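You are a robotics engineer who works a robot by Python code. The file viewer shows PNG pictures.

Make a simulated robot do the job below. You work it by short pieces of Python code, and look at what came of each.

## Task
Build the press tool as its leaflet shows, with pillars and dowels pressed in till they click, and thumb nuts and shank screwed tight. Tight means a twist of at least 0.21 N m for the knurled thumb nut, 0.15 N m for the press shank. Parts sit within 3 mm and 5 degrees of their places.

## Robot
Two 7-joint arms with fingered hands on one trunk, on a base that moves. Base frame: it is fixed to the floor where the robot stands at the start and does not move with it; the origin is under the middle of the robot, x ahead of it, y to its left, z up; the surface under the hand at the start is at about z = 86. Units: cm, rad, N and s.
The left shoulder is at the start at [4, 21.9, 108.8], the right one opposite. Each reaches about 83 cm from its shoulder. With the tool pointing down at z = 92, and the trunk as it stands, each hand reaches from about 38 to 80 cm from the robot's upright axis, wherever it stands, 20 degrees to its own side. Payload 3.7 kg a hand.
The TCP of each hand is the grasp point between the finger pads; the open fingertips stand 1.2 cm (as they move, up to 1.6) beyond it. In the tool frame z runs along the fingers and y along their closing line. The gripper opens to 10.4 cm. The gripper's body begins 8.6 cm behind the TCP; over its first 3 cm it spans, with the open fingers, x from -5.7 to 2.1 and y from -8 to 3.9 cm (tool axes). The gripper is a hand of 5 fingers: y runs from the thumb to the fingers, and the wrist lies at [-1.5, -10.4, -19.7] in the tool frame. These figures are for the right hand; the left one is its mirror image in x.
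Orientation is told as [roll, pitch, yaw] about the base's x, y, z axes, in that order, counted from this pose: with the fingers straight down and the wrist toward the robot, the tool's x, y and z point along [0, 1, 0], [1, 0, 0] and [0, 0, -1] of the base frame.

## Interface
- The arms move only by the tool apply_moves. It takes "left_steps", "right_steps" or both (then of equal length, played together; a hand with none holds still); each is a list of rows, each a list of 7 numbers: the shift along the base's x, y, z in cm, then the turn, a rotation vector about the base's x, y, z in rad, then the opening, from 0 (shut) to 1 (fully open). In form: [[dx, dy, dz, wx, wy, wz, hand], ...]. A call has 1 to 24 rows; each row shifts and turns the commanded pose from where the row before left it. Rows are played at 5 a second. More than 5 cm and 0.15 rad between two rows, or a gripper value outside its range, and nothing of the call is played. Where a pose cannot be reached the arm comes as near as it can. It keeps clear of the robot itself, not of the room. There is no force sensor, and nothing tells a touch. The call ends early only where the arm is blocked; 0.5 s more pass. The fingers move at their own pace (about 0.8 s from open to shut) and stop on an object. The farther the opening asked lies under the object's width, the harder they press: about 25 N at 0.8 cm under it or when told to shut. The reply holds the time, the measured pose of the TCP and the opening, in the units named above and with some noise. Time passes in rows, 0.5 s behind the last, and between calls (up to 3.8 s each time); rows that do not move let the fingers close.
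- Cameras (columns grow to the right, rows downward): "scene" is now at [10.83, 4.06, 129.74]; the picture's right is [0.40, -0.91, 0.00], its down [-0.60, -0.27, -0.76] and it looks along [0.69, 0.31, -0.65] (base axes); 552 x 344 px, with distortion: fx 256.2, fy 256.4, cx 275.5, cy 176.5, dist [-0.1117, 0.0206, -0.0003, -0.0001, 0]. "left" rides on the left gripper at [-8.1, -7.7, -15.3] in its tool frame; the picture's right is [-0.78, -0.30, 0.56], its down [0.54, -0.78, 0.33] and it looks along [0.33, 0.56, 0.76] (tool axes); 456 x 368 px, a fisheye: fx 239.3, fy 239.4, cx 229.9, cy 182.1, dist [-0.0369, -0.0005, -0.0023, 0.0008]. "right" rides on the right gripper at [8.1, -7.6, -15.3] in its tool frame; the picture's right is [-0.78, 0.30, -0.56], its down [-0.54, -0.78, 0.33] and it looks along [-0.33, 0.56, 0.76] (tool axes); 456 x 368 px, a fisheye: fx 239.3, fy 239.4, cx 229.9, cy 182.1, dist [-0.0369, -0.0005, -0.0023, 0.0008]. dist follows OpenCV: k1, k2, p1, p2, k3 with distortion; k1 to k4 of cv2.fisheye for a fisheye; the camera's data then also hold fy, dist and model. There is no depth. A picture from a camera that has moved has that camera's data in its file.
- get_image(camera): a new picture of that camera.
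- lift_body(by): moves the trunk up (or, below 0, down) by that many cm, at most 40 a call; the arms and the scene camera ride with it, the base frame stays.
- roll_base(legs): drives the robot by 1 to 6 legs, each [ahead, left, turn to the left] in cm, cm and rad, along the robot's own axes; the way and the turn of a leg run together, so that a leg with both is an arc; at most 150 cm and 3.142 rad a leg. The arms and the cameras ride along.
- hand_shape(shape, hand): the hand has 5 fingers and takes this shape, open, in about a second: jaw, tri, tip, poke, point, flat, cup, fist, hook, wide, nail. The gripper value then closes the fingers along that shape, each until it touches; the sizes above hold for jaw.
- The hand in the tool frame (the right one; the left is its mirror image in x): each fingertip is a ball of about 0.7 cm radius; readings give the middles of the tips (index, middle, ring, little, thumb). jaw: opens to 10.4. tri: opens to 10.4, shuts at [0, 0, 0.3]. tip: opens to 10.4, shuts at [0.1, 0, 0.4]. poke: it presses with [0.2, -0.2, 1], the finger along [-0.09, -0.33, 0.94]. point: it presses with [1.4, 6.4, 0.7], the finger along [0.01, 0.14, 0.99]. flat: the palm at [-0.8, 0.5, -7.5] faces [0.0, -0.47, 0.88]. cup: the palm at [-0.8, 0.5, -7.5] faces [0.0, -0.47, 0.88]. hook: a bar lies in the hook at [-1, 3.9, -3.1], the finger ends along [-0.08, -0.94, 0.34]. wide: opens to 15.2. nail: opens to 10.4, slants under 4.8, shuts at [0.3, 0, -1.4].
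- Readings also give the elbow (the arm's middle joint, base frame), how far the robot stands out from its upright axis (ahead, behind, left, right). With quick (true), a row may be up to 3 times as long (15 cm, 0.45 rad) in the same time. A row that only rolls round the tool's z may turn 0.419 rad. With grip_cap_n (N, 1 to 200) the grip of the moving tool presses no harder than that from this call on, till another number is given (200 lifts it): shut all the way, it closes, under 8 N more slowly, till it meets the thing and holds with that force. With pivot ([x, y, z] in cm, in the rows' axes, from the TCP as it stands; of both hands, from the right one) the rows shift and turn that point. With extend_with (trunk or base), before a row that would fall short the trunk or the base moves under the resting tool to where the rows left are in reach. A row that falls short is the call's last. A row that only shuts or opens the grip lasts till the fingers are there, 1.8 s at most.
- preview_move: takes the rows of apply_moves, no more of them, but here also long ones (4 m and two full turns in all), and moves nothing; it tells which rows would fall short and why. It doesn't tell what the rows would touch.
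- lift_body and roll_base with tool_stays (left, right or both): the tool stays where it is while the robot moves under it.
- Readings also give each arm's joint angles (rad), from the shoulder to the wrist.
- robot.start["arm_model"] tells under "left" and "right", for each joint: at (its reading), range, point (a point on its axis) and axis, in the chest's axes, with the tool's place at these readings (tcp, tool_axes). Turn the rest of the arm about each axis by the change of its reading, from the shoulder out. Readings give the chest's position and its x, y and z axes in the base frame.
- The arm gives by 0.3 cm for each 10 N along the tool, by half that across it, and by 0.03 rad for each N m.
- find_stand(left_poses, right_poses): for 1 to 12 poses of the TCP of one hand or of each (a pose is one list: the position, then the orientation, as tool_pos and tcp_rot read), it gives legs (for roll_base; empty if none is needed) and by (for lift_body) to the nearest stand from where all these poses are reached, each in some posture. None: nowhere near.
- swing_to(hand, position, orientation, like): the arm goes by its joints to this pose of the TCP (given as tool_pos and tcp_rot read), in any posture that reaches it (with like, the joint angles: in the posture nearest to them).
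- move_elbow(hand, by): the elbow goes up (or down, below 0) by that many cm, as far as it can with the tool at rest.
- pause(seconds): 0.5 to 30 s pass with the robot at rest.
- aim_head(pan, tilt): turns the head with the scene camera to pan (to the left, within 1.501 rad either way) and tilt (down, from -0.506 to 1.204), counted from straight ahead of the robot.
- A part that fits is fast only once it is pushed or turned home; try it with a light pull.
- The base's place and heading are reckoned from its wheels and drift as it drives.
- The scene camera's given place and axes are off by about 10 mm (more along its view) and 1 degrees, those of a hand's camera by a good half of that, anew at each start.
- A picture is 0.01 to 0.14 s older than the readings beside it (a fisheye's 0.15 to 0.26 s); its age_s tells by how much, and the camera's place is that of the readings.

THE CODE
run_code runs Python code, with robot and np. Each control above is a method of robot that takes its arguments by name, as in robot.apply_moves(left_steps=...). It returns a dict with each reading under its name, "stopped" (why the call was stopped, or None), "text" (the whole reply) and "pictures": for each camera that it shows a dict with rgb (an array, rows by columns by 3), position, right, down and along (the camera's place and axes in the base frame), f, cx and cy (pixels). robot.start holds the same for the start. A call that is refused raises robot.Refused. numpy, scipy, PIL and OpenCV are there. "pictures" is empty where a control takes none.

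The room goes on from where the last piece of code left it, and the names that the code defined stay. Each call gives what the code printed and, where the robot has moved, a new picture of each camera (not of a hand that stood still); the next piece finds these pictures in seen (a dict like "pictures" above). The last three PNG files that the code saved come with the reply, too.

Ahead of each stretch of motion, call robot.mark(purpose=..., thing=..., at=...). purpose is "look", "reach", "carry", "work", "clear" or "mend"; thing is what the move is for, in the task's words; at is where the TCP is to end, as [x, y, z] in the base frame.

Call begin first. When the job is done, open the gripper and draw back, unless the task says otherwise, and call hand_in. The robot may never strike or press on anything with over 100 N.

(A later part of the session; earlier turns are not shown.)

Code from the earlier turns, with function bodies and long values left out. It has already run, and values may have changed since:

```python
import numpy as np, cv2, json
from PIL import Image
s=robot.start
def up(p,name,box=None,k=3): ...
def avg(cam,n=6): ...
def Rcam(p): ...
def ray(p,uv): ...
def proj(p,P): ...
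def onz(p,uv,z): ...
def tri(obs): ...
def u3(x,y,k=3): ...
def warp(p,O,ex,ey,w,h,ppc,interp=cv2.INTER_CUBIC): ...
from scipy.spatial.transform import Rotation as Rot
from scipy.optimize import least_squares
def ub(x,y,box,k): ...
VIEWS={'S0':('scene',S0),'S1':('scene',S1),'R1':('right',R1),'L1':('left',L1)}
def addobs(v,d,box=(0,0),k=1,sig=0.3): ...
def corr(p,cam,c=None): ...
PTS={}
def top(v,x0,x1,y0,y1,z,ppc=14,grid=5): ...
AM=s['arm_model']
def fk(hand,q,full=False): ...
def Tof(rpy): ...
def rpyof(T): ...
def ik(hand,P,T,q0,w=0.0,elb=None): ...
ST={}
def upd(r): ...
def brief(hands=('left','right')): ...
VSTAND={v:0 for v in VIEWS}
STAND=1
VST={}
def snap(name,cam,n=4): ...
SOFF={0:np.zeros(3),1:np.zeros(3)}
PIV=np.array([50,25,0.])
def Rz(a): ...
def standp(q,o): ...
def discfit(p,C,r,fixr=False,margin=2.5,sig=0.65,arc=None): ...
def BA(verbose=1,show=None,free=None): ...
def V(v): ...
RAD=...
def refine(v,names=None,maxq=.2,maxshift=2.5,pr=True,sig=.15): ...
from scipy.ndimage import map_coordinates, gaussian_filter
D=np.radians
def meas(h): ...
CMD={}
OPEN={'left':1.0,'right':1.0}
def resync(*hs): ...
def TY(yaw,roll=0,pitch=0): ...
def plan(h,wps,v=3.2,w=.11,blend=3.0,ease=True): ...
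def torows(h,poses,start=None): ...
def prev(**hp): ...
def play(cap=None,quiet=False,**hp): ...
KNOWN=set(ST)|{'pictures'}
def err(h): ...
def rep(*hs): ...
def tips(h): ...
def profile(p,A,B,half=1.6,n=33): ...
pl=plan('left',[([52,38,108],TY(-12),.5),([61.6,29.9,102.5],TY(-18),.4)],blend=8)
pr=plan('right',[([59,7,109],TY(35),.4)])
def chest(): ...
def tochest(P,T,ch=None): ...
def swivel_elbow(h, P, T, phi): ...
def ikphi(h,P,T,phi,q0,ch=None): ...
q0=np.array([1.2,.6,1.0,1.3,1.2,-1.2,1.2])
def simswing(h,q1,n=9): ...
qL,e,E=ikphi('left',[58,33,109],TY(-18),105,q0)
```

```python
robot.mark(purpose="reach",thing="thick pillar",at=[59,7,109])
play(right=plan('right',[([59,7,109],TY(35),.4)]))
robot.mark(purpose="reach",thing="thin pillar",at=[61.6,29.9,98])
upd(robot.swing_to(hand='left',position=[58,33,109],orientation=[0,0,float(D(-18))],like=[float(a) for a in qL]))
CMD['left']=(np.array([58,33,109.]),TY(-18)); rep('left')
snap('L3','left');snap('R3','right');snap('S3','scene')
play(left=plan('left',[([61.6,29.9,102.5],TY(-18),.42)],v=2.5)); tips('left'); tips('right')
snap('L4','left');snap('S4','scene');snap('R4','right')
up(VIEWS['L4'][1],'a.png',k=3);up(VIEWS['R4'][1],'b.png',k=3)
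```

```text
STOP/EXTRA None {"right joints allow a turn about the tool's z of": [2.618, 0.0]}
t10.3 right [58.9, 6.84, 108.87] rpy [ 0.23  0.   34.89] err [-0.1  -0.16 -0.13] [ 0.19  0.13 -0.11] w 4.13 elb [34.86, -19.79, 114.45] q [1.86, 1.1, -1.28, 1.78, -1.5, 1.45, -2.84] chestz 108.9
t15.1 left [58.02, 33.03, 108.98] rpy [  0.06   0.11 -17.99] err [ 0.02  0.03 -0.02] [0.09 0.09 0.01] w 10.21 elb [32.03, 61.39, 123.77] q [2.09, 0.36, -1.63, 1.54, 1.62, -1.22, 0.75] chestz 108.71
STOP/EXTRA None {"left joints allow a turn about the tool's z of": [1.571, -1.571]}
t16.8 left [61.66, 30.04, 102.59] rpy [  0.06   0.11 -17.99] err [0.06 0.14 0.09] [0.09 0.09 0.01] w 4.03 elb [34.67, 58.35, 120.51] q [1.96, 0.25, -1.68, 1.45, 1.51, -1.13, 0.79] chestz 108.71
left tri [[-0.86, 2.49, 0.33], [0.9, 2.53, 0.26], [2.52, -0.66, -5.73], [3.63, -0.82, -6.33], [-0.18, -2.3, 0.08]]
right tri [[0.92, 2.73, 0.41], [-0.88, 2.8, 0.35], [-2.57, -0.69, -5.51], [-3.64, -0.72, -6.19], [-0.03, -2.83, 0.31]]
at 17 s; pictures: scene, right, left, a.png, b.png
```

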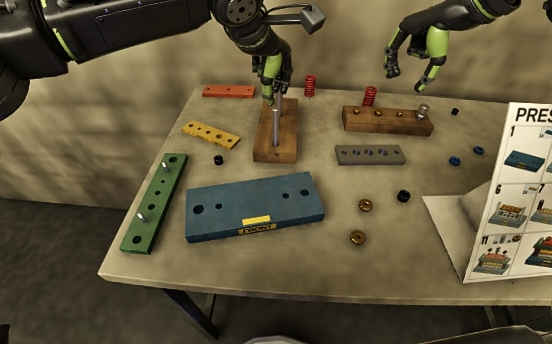

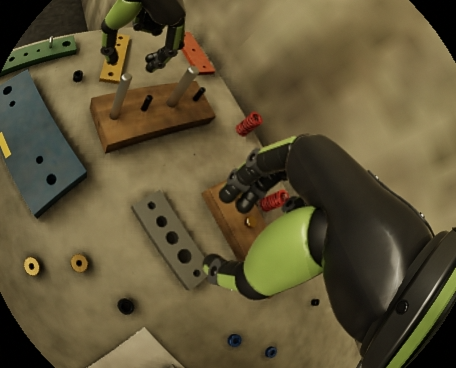

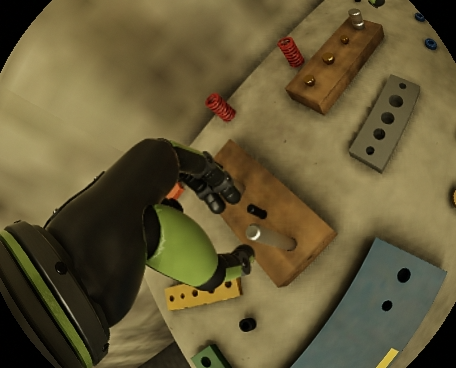

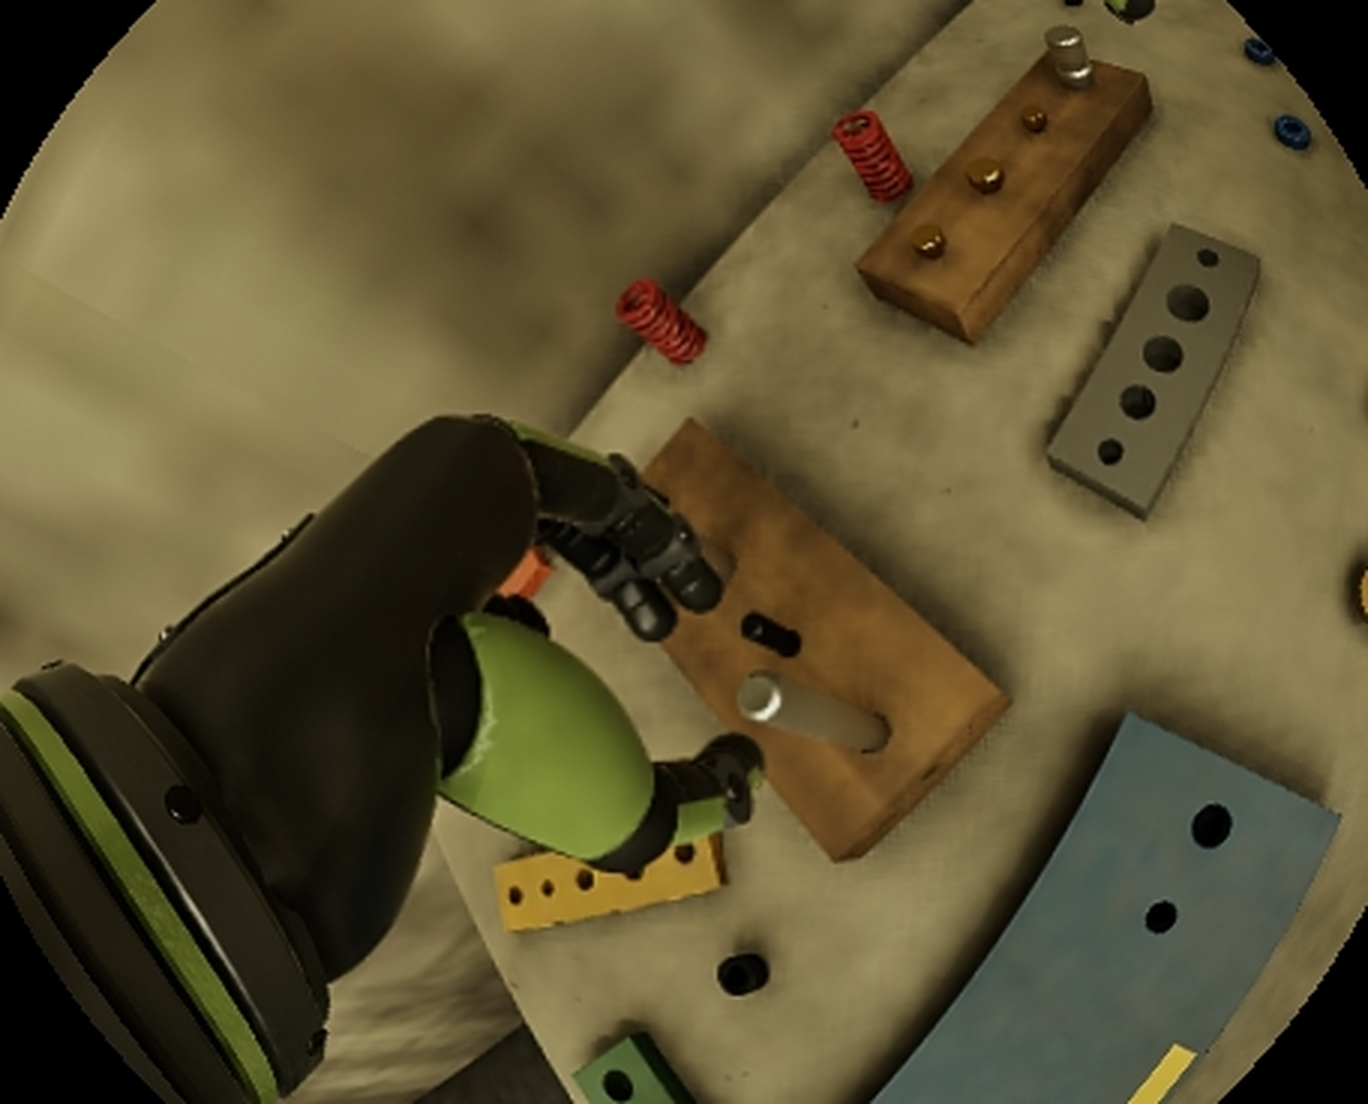

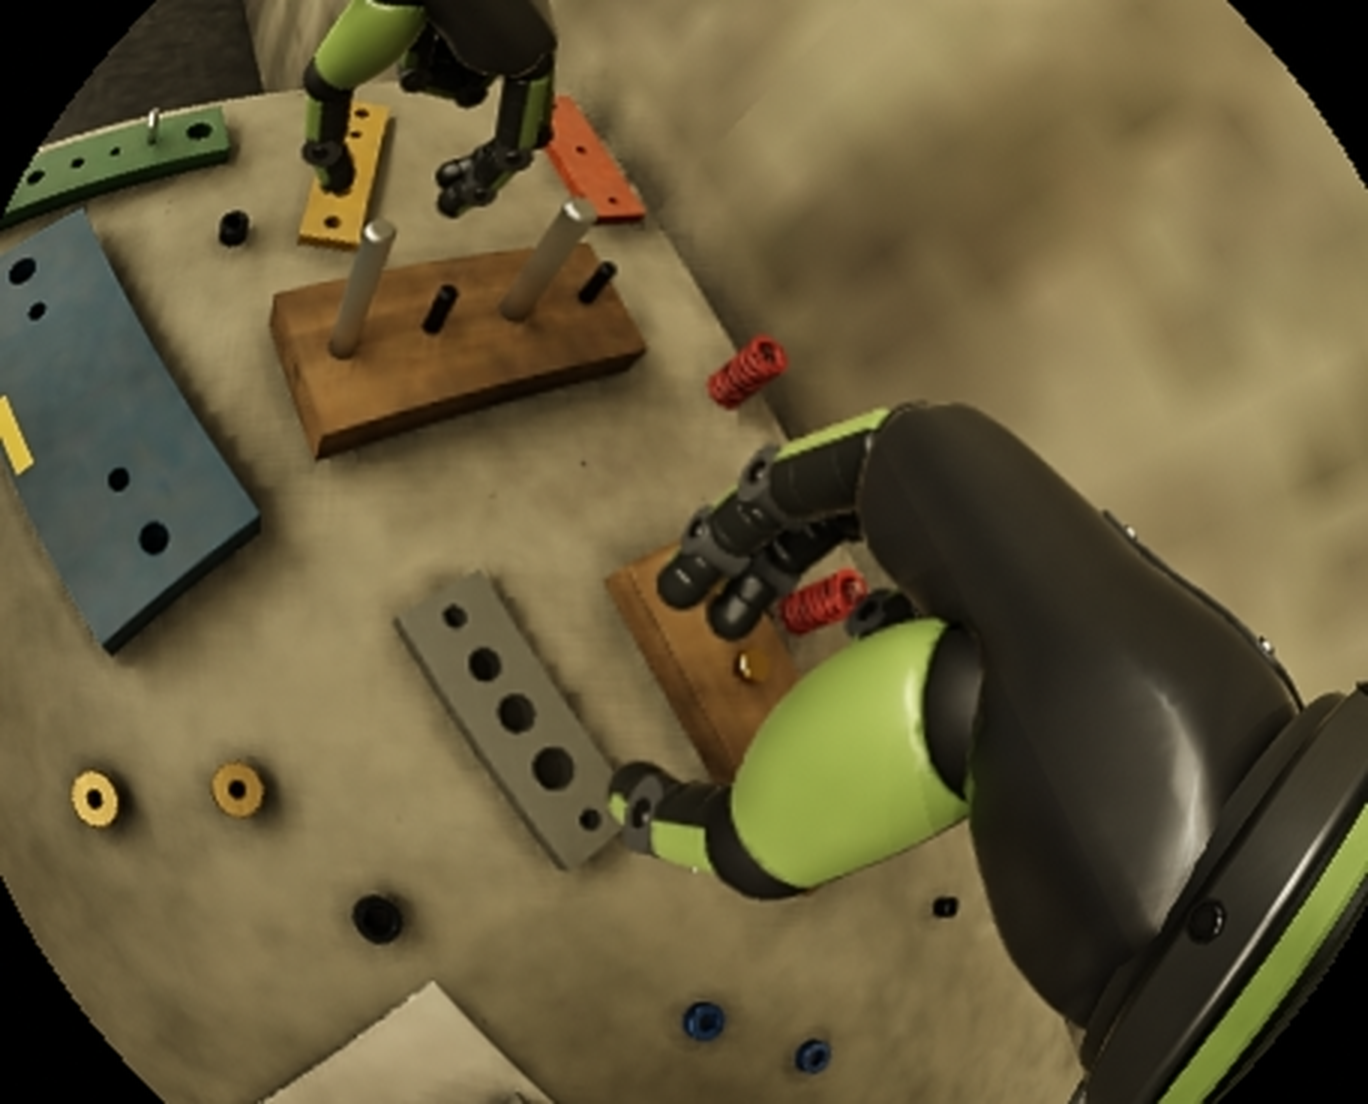

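```python
KNOWN|={"right joints allow a turn about the tool's z of","left joints allow a turn about the tool's z of"}
RAD.update(bpL=1.02,bpR=.82,bdL=.61,bdR=.61,y0=.58,y1=.47,y2=.62,y3=.77,y4=.58,g0=1.02,g1=.41,g2=.56,g3=.72,g4=.83,d0=.6,d1=.9,d2=1.05,d3=1.2,d4=.6,r0=.38,r1=.5,r2=.38)
def vis(v,names):
    p=V(v); H,W=p['rgb'].shape[:2]; uv=proj(p,[PTS[n] for n in names]); ok=((np.array([PTS[n] for n in names])-p['position'])@p['along']>0)
    return [n for n,u,k in zip(names,uv,ok) if k and 6<u[0]<W-6 and 6<u[1]<H-6]
addobs('L4',dict(pNt=(759,695),dNt=(753,626),shT=(1063,39),sgAt=(637,297),sgBt=(854,125),buM=(743,974),spA=(1293,131),spB=(1259,51),puA=(927,238),puB=(984,171),puC=(1033,117),bpR=(1212,825),bdR=(1160,916),d0=(1111,451),d4=(1208,258),y0=(515,894),g0=(618,1085)),k=3,sig=.6)
addobs('R4',dict(pNt=(379,230),pFt=(579,209),dNt=(448,292),dFt=(608,268),sgAt=(768,355),sgBt=(850,587),buM=(234,228),buL=(378,919),buS=(945,907),spA=(704,1021),spB=(813,1055),nutA=(238,789),nutB=(95,799),bpR=(153,537),bdR=(119,478),bpL=(22,271),d0=(455,615),d4=(590,819),g0=(199,131),r1=(581,150),y4=(332,222)),k=3,sig=.6)
BA(0)
for v in('L3','R3','S3','L4','R4','S4'): refine(v,vis(v,list(RAD)),maxq=.16,maxshift=2,pr=False)
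BA(6,['bpL','bpR','bdL','bdR','pNt','pFt','pNb','dNt','dFt','d0','d4','buS','spA','spB'])
```

```text
scene [ 0.08  1.1  -1.65] [ 0.57 -0.08 -0.51] sd [0.07 0.18 0.18] [0.07 0.06 0.05]
left [-0.02 -0.01  0.2 ] [ 0.4  -0.46  0.01] sd [0.14 0.11 0.19] [0.06 0.07 0.05]
right [ 0.4  -0.14  1.  ] [-0.27 -0.31 -0.3 ] sd [0.15 0.1  0.19] [0.05 0.07 0.06]
stand 0 [-0.03  0.44] 0.2098742667694004
L4 22 rms 0.21 del [ 0.   -0.   -0.03] [-0.02  0.02 -0.03] []
R4 28 rms 0.17 del [-0.   -0.    0.01] [0.   0.02 0.01] []
L3 11 rms 0.13 del [ 0.   -0.    0.03] [ 0.04 -0.03  0.04] []
R3 19 rms 0.06 del [ 0.    0.   -0.01] [0.01 0.02 0.  ] []
S3 16 rms 0.05 del [-0.  0. -0.] [-0.   -0.02 -0.01] []
S4 16 rms 0.05 del [-0.  0. -0.] [-0.01 -0.01  0.  ] []
bpL [42.62 42.9  88.64] [0.06 0.06 0.25]
bpR [48.51 22.77 88.64] [0.05 0.05 0.25]
bdL [43.71 39.17 88.65] [0.06 0.06 0.25]
bdR [47.42 26.52 88.64] [0.05 0.05 0.25]
pNt [61.99 29.84 98.95] [0.08 0.07 0.26]
pFt [73.8  29.95 98.95] [0.12 0.09 0.26]
pNb [61.86 29.75 88.88] [0.11 0.09 0.27]
dNt [67.93 29.85 92.52] [0.11 0.08 0.28]
dFt [79.92 29.96 92.52] [0.15 0.1  0.28]
d0 [62.54 13.29 87.42] [0.06 0.06 0.25]
d4 [63.95  0.14 87.42] [0.06 0.06 0.25]
buS [ 86.03 -24.33  86.8 ] [0.67 0.52 0.56]
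spA [ 63.5  -15.29  86.42] [0.11 0.12 0.29]
spB [ 68.57 -24.22  86.42] [0.13 0.15 0.29]
at 17 s; pictures: none, as the robot has not moved
```

```python
MOUNT={}
for h,vs in(('left',['L1','L2','L3','L4']),('right',['R1','R2','R3','R4'])):
    Ms=[];
    for v in vs[1:]:
        p=VIEWS[v][1]; st=VST[v]; P=np.array(st[h+'_tool_pos']);T=Tof(st[h+'_tcp_rot'])
        Ms.append((T.T@(p['position']-P),Rot.from_matrix(T.T@Rcam(p).T).as_rotvec()))
    print(h,[np.round(m[0],3) for m in Ms],[np.round(m[1],4).tolist() for m in Ms])
    MOUNT[h]=(np.mean([m[0] for m in Ms],0),Rot.from_rotvec(np.mean([m[1] for m in Ms],0)).as_matrix())
def toolpose(v,h):
    st=VST[v]; P=np.array(st[h+'_tool_pos'],float);T=Tof(st[h+'_tcp_rot']); o=SOFF[VSTAND[v]]
    return Rz(o[2])@(P-PIV)+PIV+np.r_[o[:2],0],Rz(o[2])@T
def circ(C,r,n=(0,0,1),k=40):
    n=np.array(n,float);n/=np.linalg.norm(n); a=np.cross(n,[1,0,0.] if abs(n[0])<.9 else [0,1,0.]);a/=np.linalg.norm(a);b=np.cross(n,a)
    t=np.linspace(0,2*np.pi,k)[:,None]; return np.array(C)+r*(np.cos(t)*a+np.sin(t)*b)
def cyl(p,A,B,r):
    A=np.array(A,float);B=np.array(B,float);ax=(B-A)/np.linalg.norm(B-A); s_=np.cross(ax,A-p['position']);s_/=np.linalg.norm(s_)
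    t=np.linspace(0,1,8)[:,None]
    return [circ(A,r,ax),circ(B,r,ax),A+s_*r+t*(B-A),A-s_*r+t*(B-A)]
def tipcurves(v,h,idx=(0,1,4)):
    P,T=toolpose(v,h); p=V(v); return [circ(P+T@np.array(t),.7,P+T@np.array(t)-p['position']) for i,t in enumerate(VST[v][h+'_fingertips']) if i in idx]
def crop(v,C,half=30,k=8,curves=(),col=(0,255,255),gain=1.0,gamma=1.0,label=True):
    p=V(v); uv=proj(p,C) if len(C)==3 else np.array(C); hx,hy=(half,half) if np.ndim(half)==0 else half
    x0,y0=int(round(uv[0]-hx)),int(round(uv[1]-hy))
    a=np.clip(255*(np.asarray(p['rgb'],float)/255*gain)**gamma,0,255).astype(np.uint8)
    im=np.array(Image.fromarray(a).crop((x0,y0,x0+2*hx,y0+2*hy)).resize((2*hx*k,2*hy*k),Image.BICUBIC))
    cs=curves(p) if callable(curves) else curves
    for c in cs:
        cc=col
        if isinstance(c,tuple): c,cc=c
        c=np.array(c); q=((proj(p,c) if c.shape[-1]==3 else c)-[x0,y0]+.5)*k-.5
        if len(q)==1 or isinstance(cc,list):
            for qq in q: cv2.circle(im,tuple((qq*16).round().astype(int).tolist()),24,tuple(cc),-1,cv2.LINE_AA,4)
        else: cv2.polylines(im,[(q*16).round().astype(np.int32)],False,cc,1,cv2.LINE_AA,4)
    if label: cv2.putText(im,'%s %d,%d k%d'%(v,x0,y0,k),(3,12),0,.45,(255,255,255),1)
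    return im
def tile(ims,name='a.png',cols=None):
    cols=cols or len(ims); rows=[ims[i:i+cols] for i in range(0,len(ims),cols)]
    Wd=max(sum(i.shape[1]+4 for i in r) for r in rows); Hh=sum(max(i.shape[0] for i in r)+4 for r in rows)
    o=np.zeros((Hh,Wd,3),np.uint8); y=0
    for r in rows:
        x=0
        for i in r: o[y:y+i.shape[0],x:x+i.shape[1]]=i; x+=i.shape[1]+4
        y+=max(i.shape[0] for i in r)+4
    Image.fromarray(o).save(name)
pc=lambda p: cyl(p,PTS['pNb'],PTS['pNt'],.7)
tile([crop('L4',[61.8,30,100.5],(50,50),6,tipcurves('L4','left')+pc(V('L4')),gamma=.7),crop('R4',[64,30,97],(55,50),6,tipcurves('R4','left')+pc(V('R4'))+cyl(V('R4'),PTS['pFb'],PTS['pFt'],.9),gamma=.7),
      crop('R4',[58.9,6.8,108.9],(50,50),6,tipcurves('R4','right'),gamma=.7),crop('S4',[60,18,103],(95,45),4,tipcurves('S4','right')+tipcurves('S4','left'),gamma=.7)],cols=2)
```

```text
left [array([ -8.13,  -7.6 , -15.28]), array([ -8.08,  -7.56, -15.26]), array([ -8.13,  -7.68, -15.26])] [[-0.6734, -0.6708, -2.5047], [-0.6716, -0.6733, -2.5091], [-0.6735, -0.6737, -2.5072]]
right [array([  8.13,  -7.75, -15.04]), array([  8.18,  -7.77, -15.13]), array([  8.16,  -7.77, -15.13])] [[-0.6727, 0.6732, 2.5048], [-0.6734, 0.6719, 2.5069], [-0.6736, 0.672, 2.5067]]
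at 17 s; pictures: a.png
```

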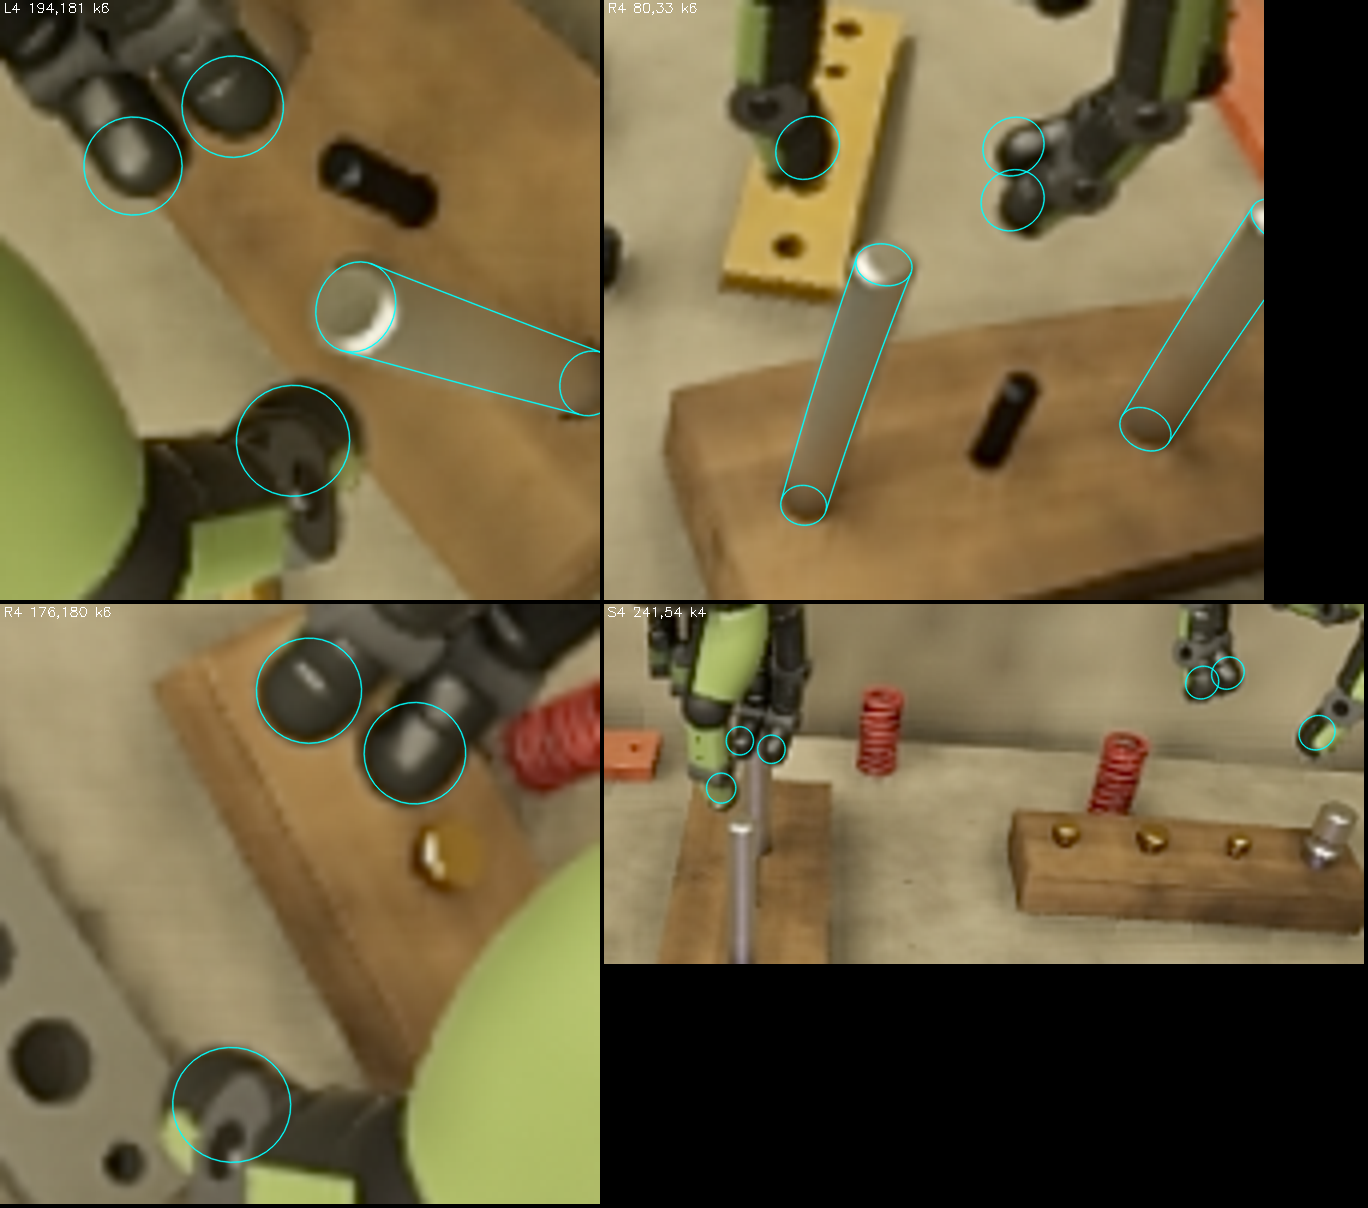

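```python
for h in('left','right'):
    p=s['pictures'][h]; T=Tof(s[h+'_tcp_rot']); print(h,T.T@(p['position']-np.array(s[h+'_tool_pos'])))
MOUNT['left']=(np.array([-8.12,-7.66,-15.26]),MOUNT['left'][1]); MOUNT['right']=(np.array([8.1,-7.64,-15.27]),MOUNT['right'][1])
def camtool(p,h):
    R=Rcam(p).T; U,_,Vt=np.linalg.svd(R); T=(U@Vt)@MOUNT[h][1].T; return p['position']-T@MOUNT[h][0],T
def s2w(P,T=None,st=None):
    o=SOFF[STAND if st is None else st]; Q=Rz(o[2])@(np.array(P,float)-PIV)+PIV+np.r_[o[:2],0]; return Q if T is None else (Q,Rz(o[2])@T)
def w2s(P,T=None,st=None):
    o=SOFF[STAND if st is None else st]; Q=Rz(-o[2])@(np.array(P,float)-PIV-np.r_[o[:2],0])+PIV; return Q if T is None else (Q,Rz(-o[2])@T)
VTOOL={}; CNT=[4]
def toolpose(v,h):
    return s2w(*VTOOL[v][h],st=VSTAND[v])
def look(n=4):
    CNT[0]+=1; k=CNT[0]; tp={}
    for a,c in(('L','left'),('R','right'),('S','scene')):
        p=snap(a+str(k),c,n)
        if c!='scene': tp[c]=camtool(p,c)
    for a in 'LRS': VTOOL[a+str(k)]=tp
    NOW.update(tp); return k
NOW={}
for k in(3,4):
    for a in 'LRS': VTOOL[a+str(k)]={'left':camtool(VIEWS['L%d'%k][1],'left'),'right':camtool(VIEWS['R%d'%k][1],'right')}
NOW.update(VTOOL['L4'])
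def off(h):  # true (camera-derived) pose minus commanded
    return NOW[h][0]-CMD[h][0],Rot.from_matrix(NOW[h][1]@CMD[h][1].T).as_rotvec()
def cmdfor(h,P,T):
    P,T=w2s(P,T); e,r=off(h); return P-e,Rot.from_rotvec(-r).as_matrix()@T
def showoff(*hs):
    for h in hs: e,r=off(h); print(h,'cam-derived',NOW[h][0],np.degrees(rpyof(NOW[h][1])),'minus cmd',e,np.degrees(r))
showoff('left','right')
T=TY(-18); G=np.array([61.97,29.83,97.7])-T@np.array([0,.2,0])
P,Tc=cmdfor('left',G,T)
robot.mark(purpose="reach",thing="thin pillar",at=G.tolist())
ps=plan('left',[(P+[0,0,2.5],Tc,.36),(P,Tc,.3)],v=1.6)
play(left=ps+[(P,Tc,0.0)]+[(P,Tc,0.0)]); tips('left')
k=look(); showoff('left')
pc=lambda p: cyl(p,PTS['pNb'],PTS['pNt'],.7)
tile([crop('L%d'%k,[61.8,30,95.5],(60,50),6,tipcurves('L%d'%k,'left')+pc(V('L%d'%k)),gamma=.7),crop('R%d'%k,[62,30,95],(45,50),6,tipcurves('R%d'%k,'left')+pc(V('R%d'%k)),gamma=.7)])
```

```text
left [ -8.11  -7.68 -15.24]
right [  8.06  -7.65 -15.28]
left cam-derived [ 61.65  30.03 102.6 ] [  0.06   0.06 -17.97] minus cmd [0.05 0.13 0.1 ] [0.08 0.04 0.03]
right cam-derived [ 58.96   6.8  108.84] [ 0.28 -0.05 34.91] minus cmd [-0.04 -0.2  -0.16] [ 0.26  0.12 -0.09]
t19.9 left [61.86, 29.67, 97.6] rpy [  0.06   0.   -17.99] err [ 0.13 -0.09  0.  ] [0.13 0.02 0.04] w 0.83 elb [35.65, 58.87, 118.39] q [1.9, 0.26, -1.74, 1.5, 1.41, -1.05, 0.87] chestz 108.73
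left tri [[-0.83, 0.58, 0.26], [1.12, 1.16, 0.43], [2.45, -0.69, -5.94], [3.55, -0.82, -6.54], [-0.21, -0.88, 0.16]]
left cam-derived [61.89 29.7  97.7 ] [  0.04  -0.06 -18.01] minus cmd [ 0.16 -0.06  0.1 ] [ 0.1  -0.03  0.02]
at 20 s; pictures: scene, left, a.png
```

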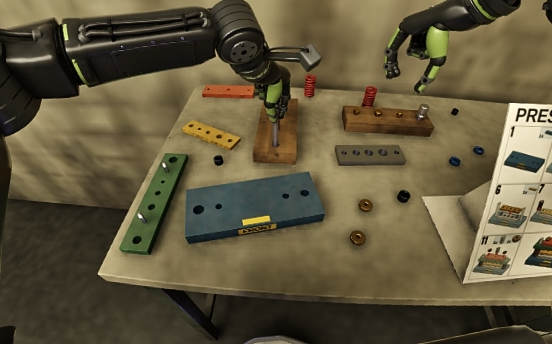

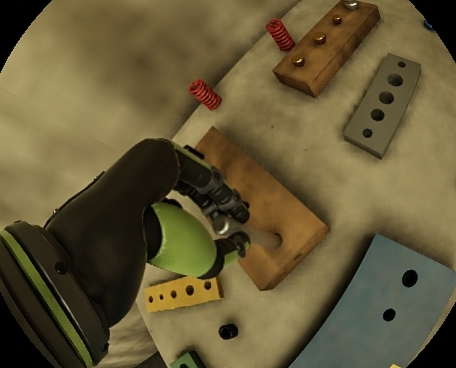

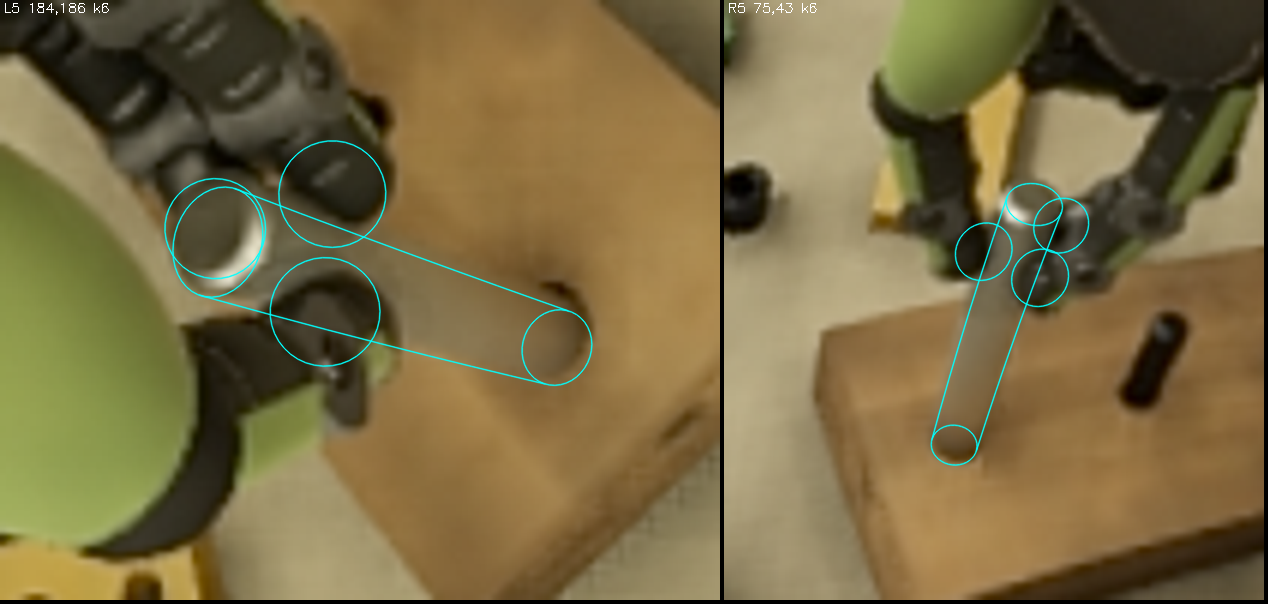

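```python
H=PTS['bpR']; robot.mark(purpose="carry",thing="thin pillar",at=[float(H[0]),float(H[1]),97.7])
P0=CMD['left'][0]; P,Tc=cmdfor('left',np.r_[H[:2],101.7]-TY(-18)@np.array([0.1,.3,0]),TY(-18))
ps=plan('left',[(P0+[0,0,3.2],None)],v=1.1,ease=False)
sv=CMD['left']; CMD['left']=ps[-1][:2]
ps+=plan('left',[(P0+[0,0,5.0],None),(P+[0,0,.8],Tc),(P,Tc)],v=2.4,blend=2); CMD['left']=sv
play(left=ps); tips('left')
k=look(); showoff('left')
def pillarviews(k,C,curves=None,hl=(60,50)):
    tile([crop('L%d'%k,C,hl,6,curves or (),gamma=.7),crop('R%d'%k,C,(45,50),6,curves or (),gamma=.7),crop('S%d'%k,C,(25,42),7,curves or (),gamma=.7)])
pillarviews(k,H+[0,0,6],lambda p:cyl(p,H+[0,0,1.8],H+[0,0,14.3],.7)+[circ(H,.82)])
```

```text
t23.0 left [47.96, 22.76, 101.66] rpy [  0.06   0.11 -17.99] err [-0.07 -0.07  0.06] [0.19 0.06 0.03] w 0.44 elb [33.14, 56.51, 124.73] q [2.1, 0.19, -1.66, 1.89, 1.44, -1.2, 1.31] chestz 108.72
left tri [[-0.78, -0.23, -0.02], [0.8, 1.54, 0.58], [2.49, -0.51, -6.65], [3.73, -0.45, -6.92], [0.01, -0.67, 0.14]]
left cam-derived [ 48.13  22.84 101.71] [  0.12  -0.04 -17.95] minus cmd [0.1  0.01 0.12] [ 0.2  -0.11  0.07]
at 23 s; pictures: scene, left, a.png
```

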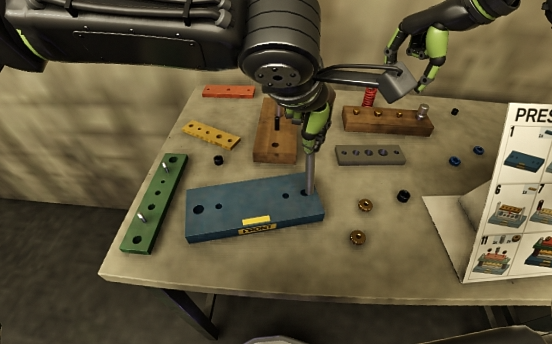

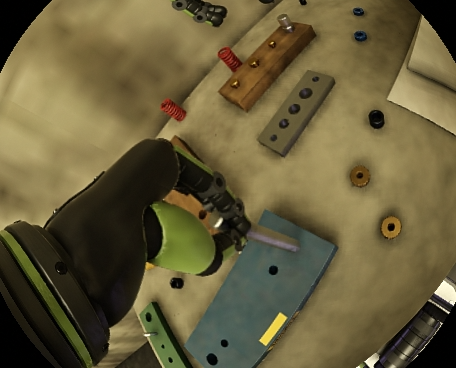

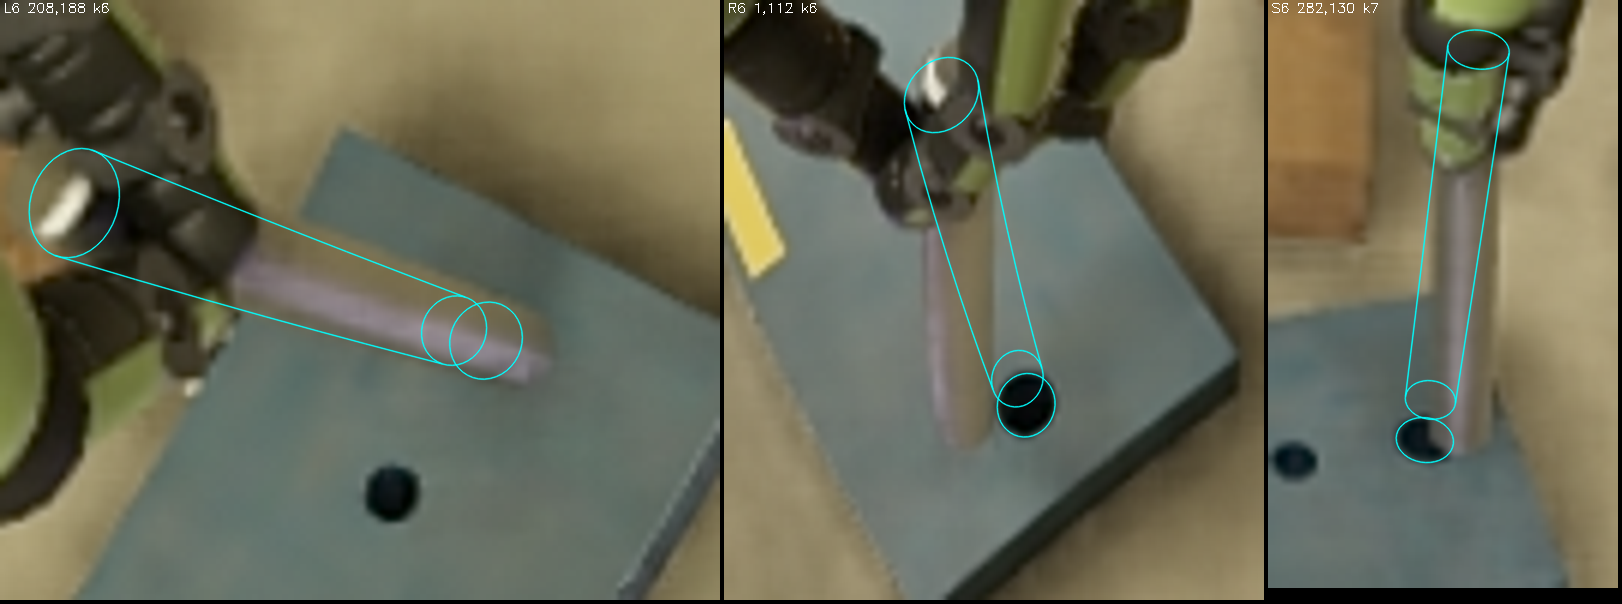

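```python
def edgefit(model,x0,views,prior=None,rng=(3,2,1.5,1.2),minstr=4,steps=None,pr=True,wts=None):
    """model(x,p,v)-> list of 3D polylines (edges visible in v). prior: sigma per parameter about x0"""
    x=np.array(x0,float); x0=x.copy(); prior=np.ones(len(x)) if prior is None else np.array(prior,float); Ps={v:V(v) for v in views}
    def pts(x,v):
        cs=[proj(Ps[v],c) for c in model(x,Ps[v],v)]
        if not cs: return np.zeros((0,2)),np.zeros((0,2))
        return np.vstack(cs),np.vstack([np.gradient(c,axis=0) for c in cs])
    for R in rng:
        tg={}
        for v in views:
            uv,t=pts(x,v)
            if not len(uv): continue
            t=t/np.linalg.norm(t,axis=1,keepdims=True); n=np.c_[-t[:,1],t[:,0]]; o=np.arange(-R-1,R+1.01,.1)
            img=np.asarray(Ps[v]['rgb'],float); Hh,Ww=img.shape[:2]; I=0
            for dt in(-.7,0,.7):
                q=uv[:,None]+o[None,:,None]*n[:,None]+dt*t[:,None]
                I=I+np.stack([map_coordinates(img[...,c],[q[...,1],q[...,0]],order=3,mode='nearest') for c in range(3)],-1)/3
            g=np.linalg.norm(I[:,10:]-I[:,:-10],axis=2); oo=o[5:-5]
            sc=g*np.exp(-.5*(oo/R)**2); ismax=np.zeros_like(g,bool); ismax[:,1:-1]=(g[:,1:-1]>=g[:,2:])&(g[:,1:-1]>=g[:,:-2])
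            sc[~ismax]=0; j=sc.argmax(1); st=g[np.arange(len(j)),j]*(sc.max(1)>0)
            ok=(st>minstr)&(uv[:,0]>2)&(uv[:,1]>2)&(uv[:,0]<Ww-3)&(uv[:,1]<Hh-3)
            tg[v]=(uv+oo[j][:,None]*n,n,ok*np.minimum(1,st/20)**.5*(wts or {}).get(v[0],1))
        def f(y): return np.concatenate([((pts(y,v)[0]-a)*n).sum(1)*w/.35 for v,(a,n,w) in tg.items()]+[(y-x0)/prior])
        so=least_squares(f,x,loss='cauchy',f_scale=1.3,x_scale=np.minimum(prior,1),max_nfev=30); x=so.x
    sd=np.sqrt(np.diag(np.linalg.pinv(so.jac.T@so.jac))); edgefit.tg=tg; edgefit.sd=sd
    if pr: print('edgefit',' '.join('%s n%d med%.2f'%(v,(w>0).sum(),np.median(np.abs(((pts(x,v)[0]-a)*n).sum(1))[w>0]) if (w>0).any() else -1) for v,(a,n,w) in tg.items()),'sd',np.round(sd,3).tolist())
    return x
def arcpts(p,C,ax,r,away,span=70,k=9):
    # rim arc round C; 'away' is the 3D direction to the side where the arc is wanted
    u=np.array(away,float); u=u-ax*(u@ax); u/=np.linalg.norm(u); w_=np.cross(ax,u); t=D(np.linspace(-span,span,k))[:,None]
    return C+r*(np.cos(t)*u+np.sin(t)*w_)
def rodmodel(r,spans,cham=.12,ends='b'):
    def m(x,p,v):
        B=x[:3]; ax=np.array([x[3],x[4],1]);ax/=np.linalg.norm(ax); out=[]
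        d=p['position']-B; d=d-ax*(d@ax); dist=np.linalg.norm(d); d/=dist; s_=np.cross(ax,d); rr=r if len(x)<7 else x[6]
        a,b=spans[v[0]][:2]; t=np.linspace(a,b,max(3,int((b-a)*3)))[:,None]
        for sg in(1,-1): out.append(B+t*ax+rr*(sg*s_*np.sqrt(1-(rr/dist)**2)+d*rr/dist))
        e=spans[v[0]][2] if len(spans[v[0]])>2 else ends
        if 'b' in e: out.append(arcpts(p,B+ax*cham,ax,rr,d,60))
        if 't' in e: out.append(arcpts(p,B+ax*(x[5]-cham),ax,rr,-d,60))
        return out
    return m
def axof(x): a=np.array([x[3],x[4],1]); return a/np.linalg.norm(a)
def dots(v): a,n,w=edgefit.tg.get(v,(np.zeros((0,2)),0,np.zeros(0))); return [(a[w>0],[255,255,0])] if (w>0).any() else []
B,e=tri([(V('L6'),ub(517,350,(208,188),6)),(V('R6'),ub(244,420,(1,112),6)),(V('S6'),ub(192,435,(282,130),7))]);print(B,e)
A,e=tri([(V('L6'),ub(52,195,(208,188),6)),(V('R6'),ub(225,75,(1,112),6))]);print(A,e,np.linalg.norm(A-B))
x=edgefit(rodmodel(.7,{'L':(.4,6.5),'R':(.4,6),'S':(.4,7)}),np.r_[B,((A-B)/(A-B)[2])[:2],12],['L6','R6','S6'],prior=[.5,.5,.5,.1,.1,.1]);print(x,np.degrees(x[3:5]))
tile([crop(v,x[:3]+axof(x)*6,hl,kk,cyl(V(v),x[:3],x[:3]+axof(x)*x[5],.7)+dots(v),gamma=.7) for v,hl,kk in(('L6',(60,50),6),('R6',(45,50),6),('S6',(25,42),7))])
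P,T=NOW['left']; print('in tool',T.T@(x[:3]-P),T.T@axof(x), T.T@(x[:3]+axof(x)*(P[2]-.3-x[2])/axof(x)[2]-P))
```

```text
[47.01 22.02 90.91] [0.07, 0.04, 0.07]
[ 48.71  22.9  103.13] [0.04, 0.04] 12.369553149088883
edgefit L6 n45 med0.38 R6 n39 med0.29 S6 n47 med0.76 sd [0.024, 0.019, 0.049, 0.008, 0.006, 0.1]
[47.15 21.94 90.48  0.11  0.03 12.  ] [6.47 1.74]
in tool [-1.18 -0.66 11.23] [ 0.07  0.1  -0.99] [-0.46  0.42  0.3 ]
at 23 s; pictures: a.png
```

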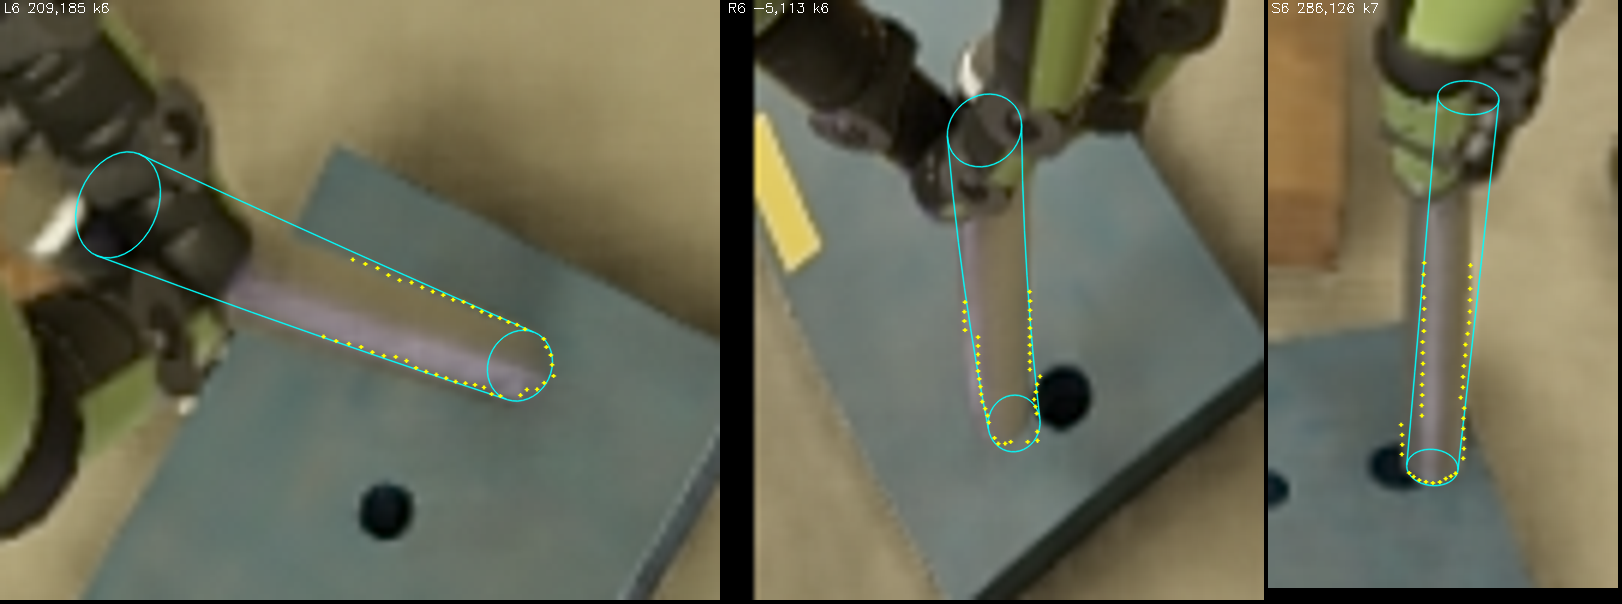

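```python
def strip(v,B,A,r,t0=-1.5,t1=None,half=1.8,ppc=55,gamma=.7,marks=None):
    p=V(v);B=np.array(B,float);A=np.array(A,float);L=np.linalg.norm(A-B);ax=(A-B)/L; t1=L+1.5 if t1 is None else t1
    s_=np.cross(ax,p['position']-B);s_/=np.linalg.norm(s_)
    im=warp(p,B+ax*t1-s_*half,s_,-ax,2*half,t1-t0,ppc).astype(float); im=(255*(im/255)**gamma).astype(np.uint8).copy()
    nrm=np.cross(s_,ax)
    def to(Pt):
        d=Pt-p['position']; lam=((B-p['position'])@nrm)/(d@nrm); Q=p['position']+d*lam[:,None]-B
        return np.c_[(Q@s_+half)*ppc,(t1-Q@ax)*ppc]
    t=np.arange(0,L,.4)[:,None]
    cs=[B+t*ax+s_*r,B+t*ax-s_*r,circ(B,r,ax,17),circ(A,r,ax,17)]+(marks or [])
    for c in cs:
        for q in to(np.array(c)): cv2.circle(im,tuple((q*16).round().astype(int).tolist()),20,(0,255,255),-1,cv2.LINE_AA,4)
    cv2.putText(im,'%s +(%.1f,%.1f)'%(v,s_[0],s_[1]),(3,12),0,.45,(255,255,255),1); return im
tile([strip(v,B,A,.7,ppc=65) for v in('L6','R6','S6')])
```

```text
at 23 s; pictures: a.png
```

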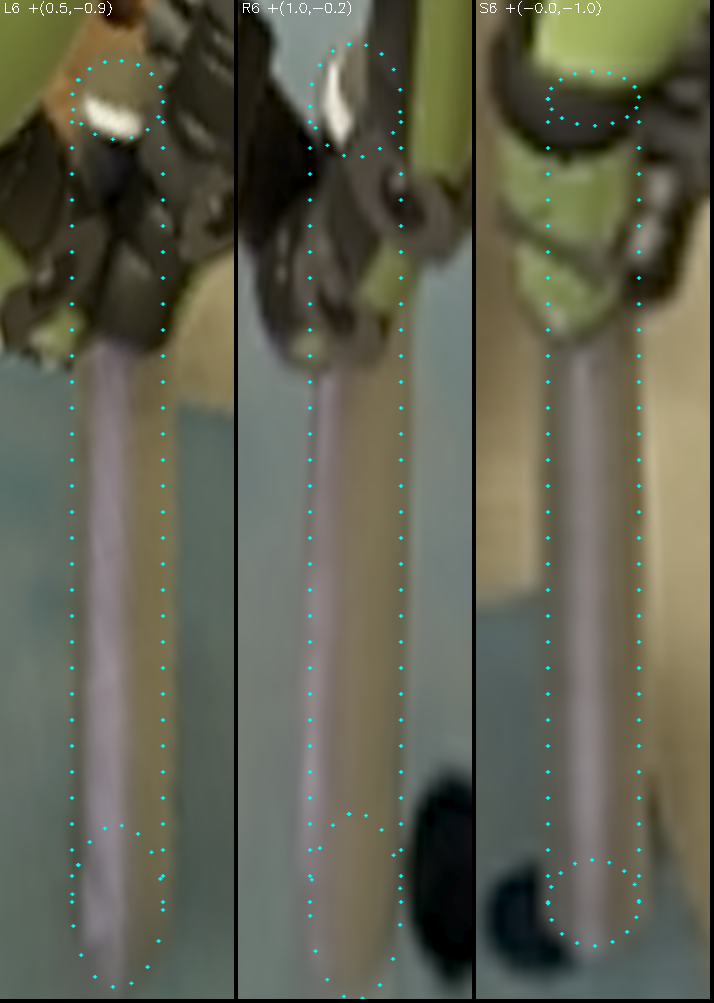

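```python
x=edgefit(rodmodel(.8,{'L':(.4,7),'R':(.4,7),'S':(.4,7)},cham=.15),np.r_[B+[-.03,0,0],((A-B)/(A-B)[2])[:2]+[.01,0],12.4,.8],['L6','R6','S6'],prior=[.2,.2,.3,.05,.05,.1,.05],rng=(1.2,1,.8),minstr=3);print(x,np.degrees(x[3:5]))
tile([strip(v,x[:3],x[:3]+axof(x)*x[5],x[6],ppc=55) for v in('L6','R6','S6')]+[crop(v,x[:3]+axof(x)*3,(25,40),9,dots(v),gamma=.7) for v in('R6','S6')])
P,T=NOW['left']; print('in tool',T.T@(x[:3]-P),T.T@axof(x), T.T@(x[:3]+axof(x)*(P[2]-.3-x[2])/axof(x)[2]-P))
for v in('L6','R6','S6'): refine(v,vis(v,[n for n in RAD if n!='bpR' or v[0]=='R']),maxq=.14,maxshift=1.5,pr=False)
BA(3,['bpR','bpL'])
```

```text
edgefit L6 n45 med0.26 R6 n47 med0.30 S6 n47 med0.40 sd [0.024, 0.017, 0.057, 0.006, 0.005, 0.1, 0.007]
[46.99 21.97 90.82  0.15  0.07 12.4   0.78] [8.76 3.87]
in tool [-1.2  -0.83 10.89] [ 0.11  0.12 -0.99] [0.  0.5 0.3]
scene [ 0.12  1.08 -1.7 ] [ 0.57 -0.12 -0.56] sd [0.07 0.18 0.18] [0.06 0.06 0.05]
left [-0.02  0.01  0.14] [ 0.37 -0.47 -0.05] sd [0.14 0.1  0.19] [0.06 0.06 0.05]
right [ 0.44 -0.13  0.95] [-0.23 -0.32 -0.34] sd [0.15 0.09 0.19] [0.05 0.07 0.06]
stand 0 [-0.    0.43] 0.21228131887499208
L6 8 rms 0.11 del [ 0.01  0.02 -0.01] [-0.05  0.02 -0.01] []
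R6 14 rms 0.07 del [ 0.    0.01 -0.  ] [-0.01  0.02  0.01] []
S6 15 rms 0.13 del [-0.  0.  0.] [-0.01 -0.01 -0.  ] [('y2', [0.6, -0.1])]
bpR [48.5  22.75 88.7 ] [0.05 0.05 0.25]
bpL [42.58 42.87 88.7 ] [0.05 0.05 0.25]
at 23 s; pictures: a.png
```

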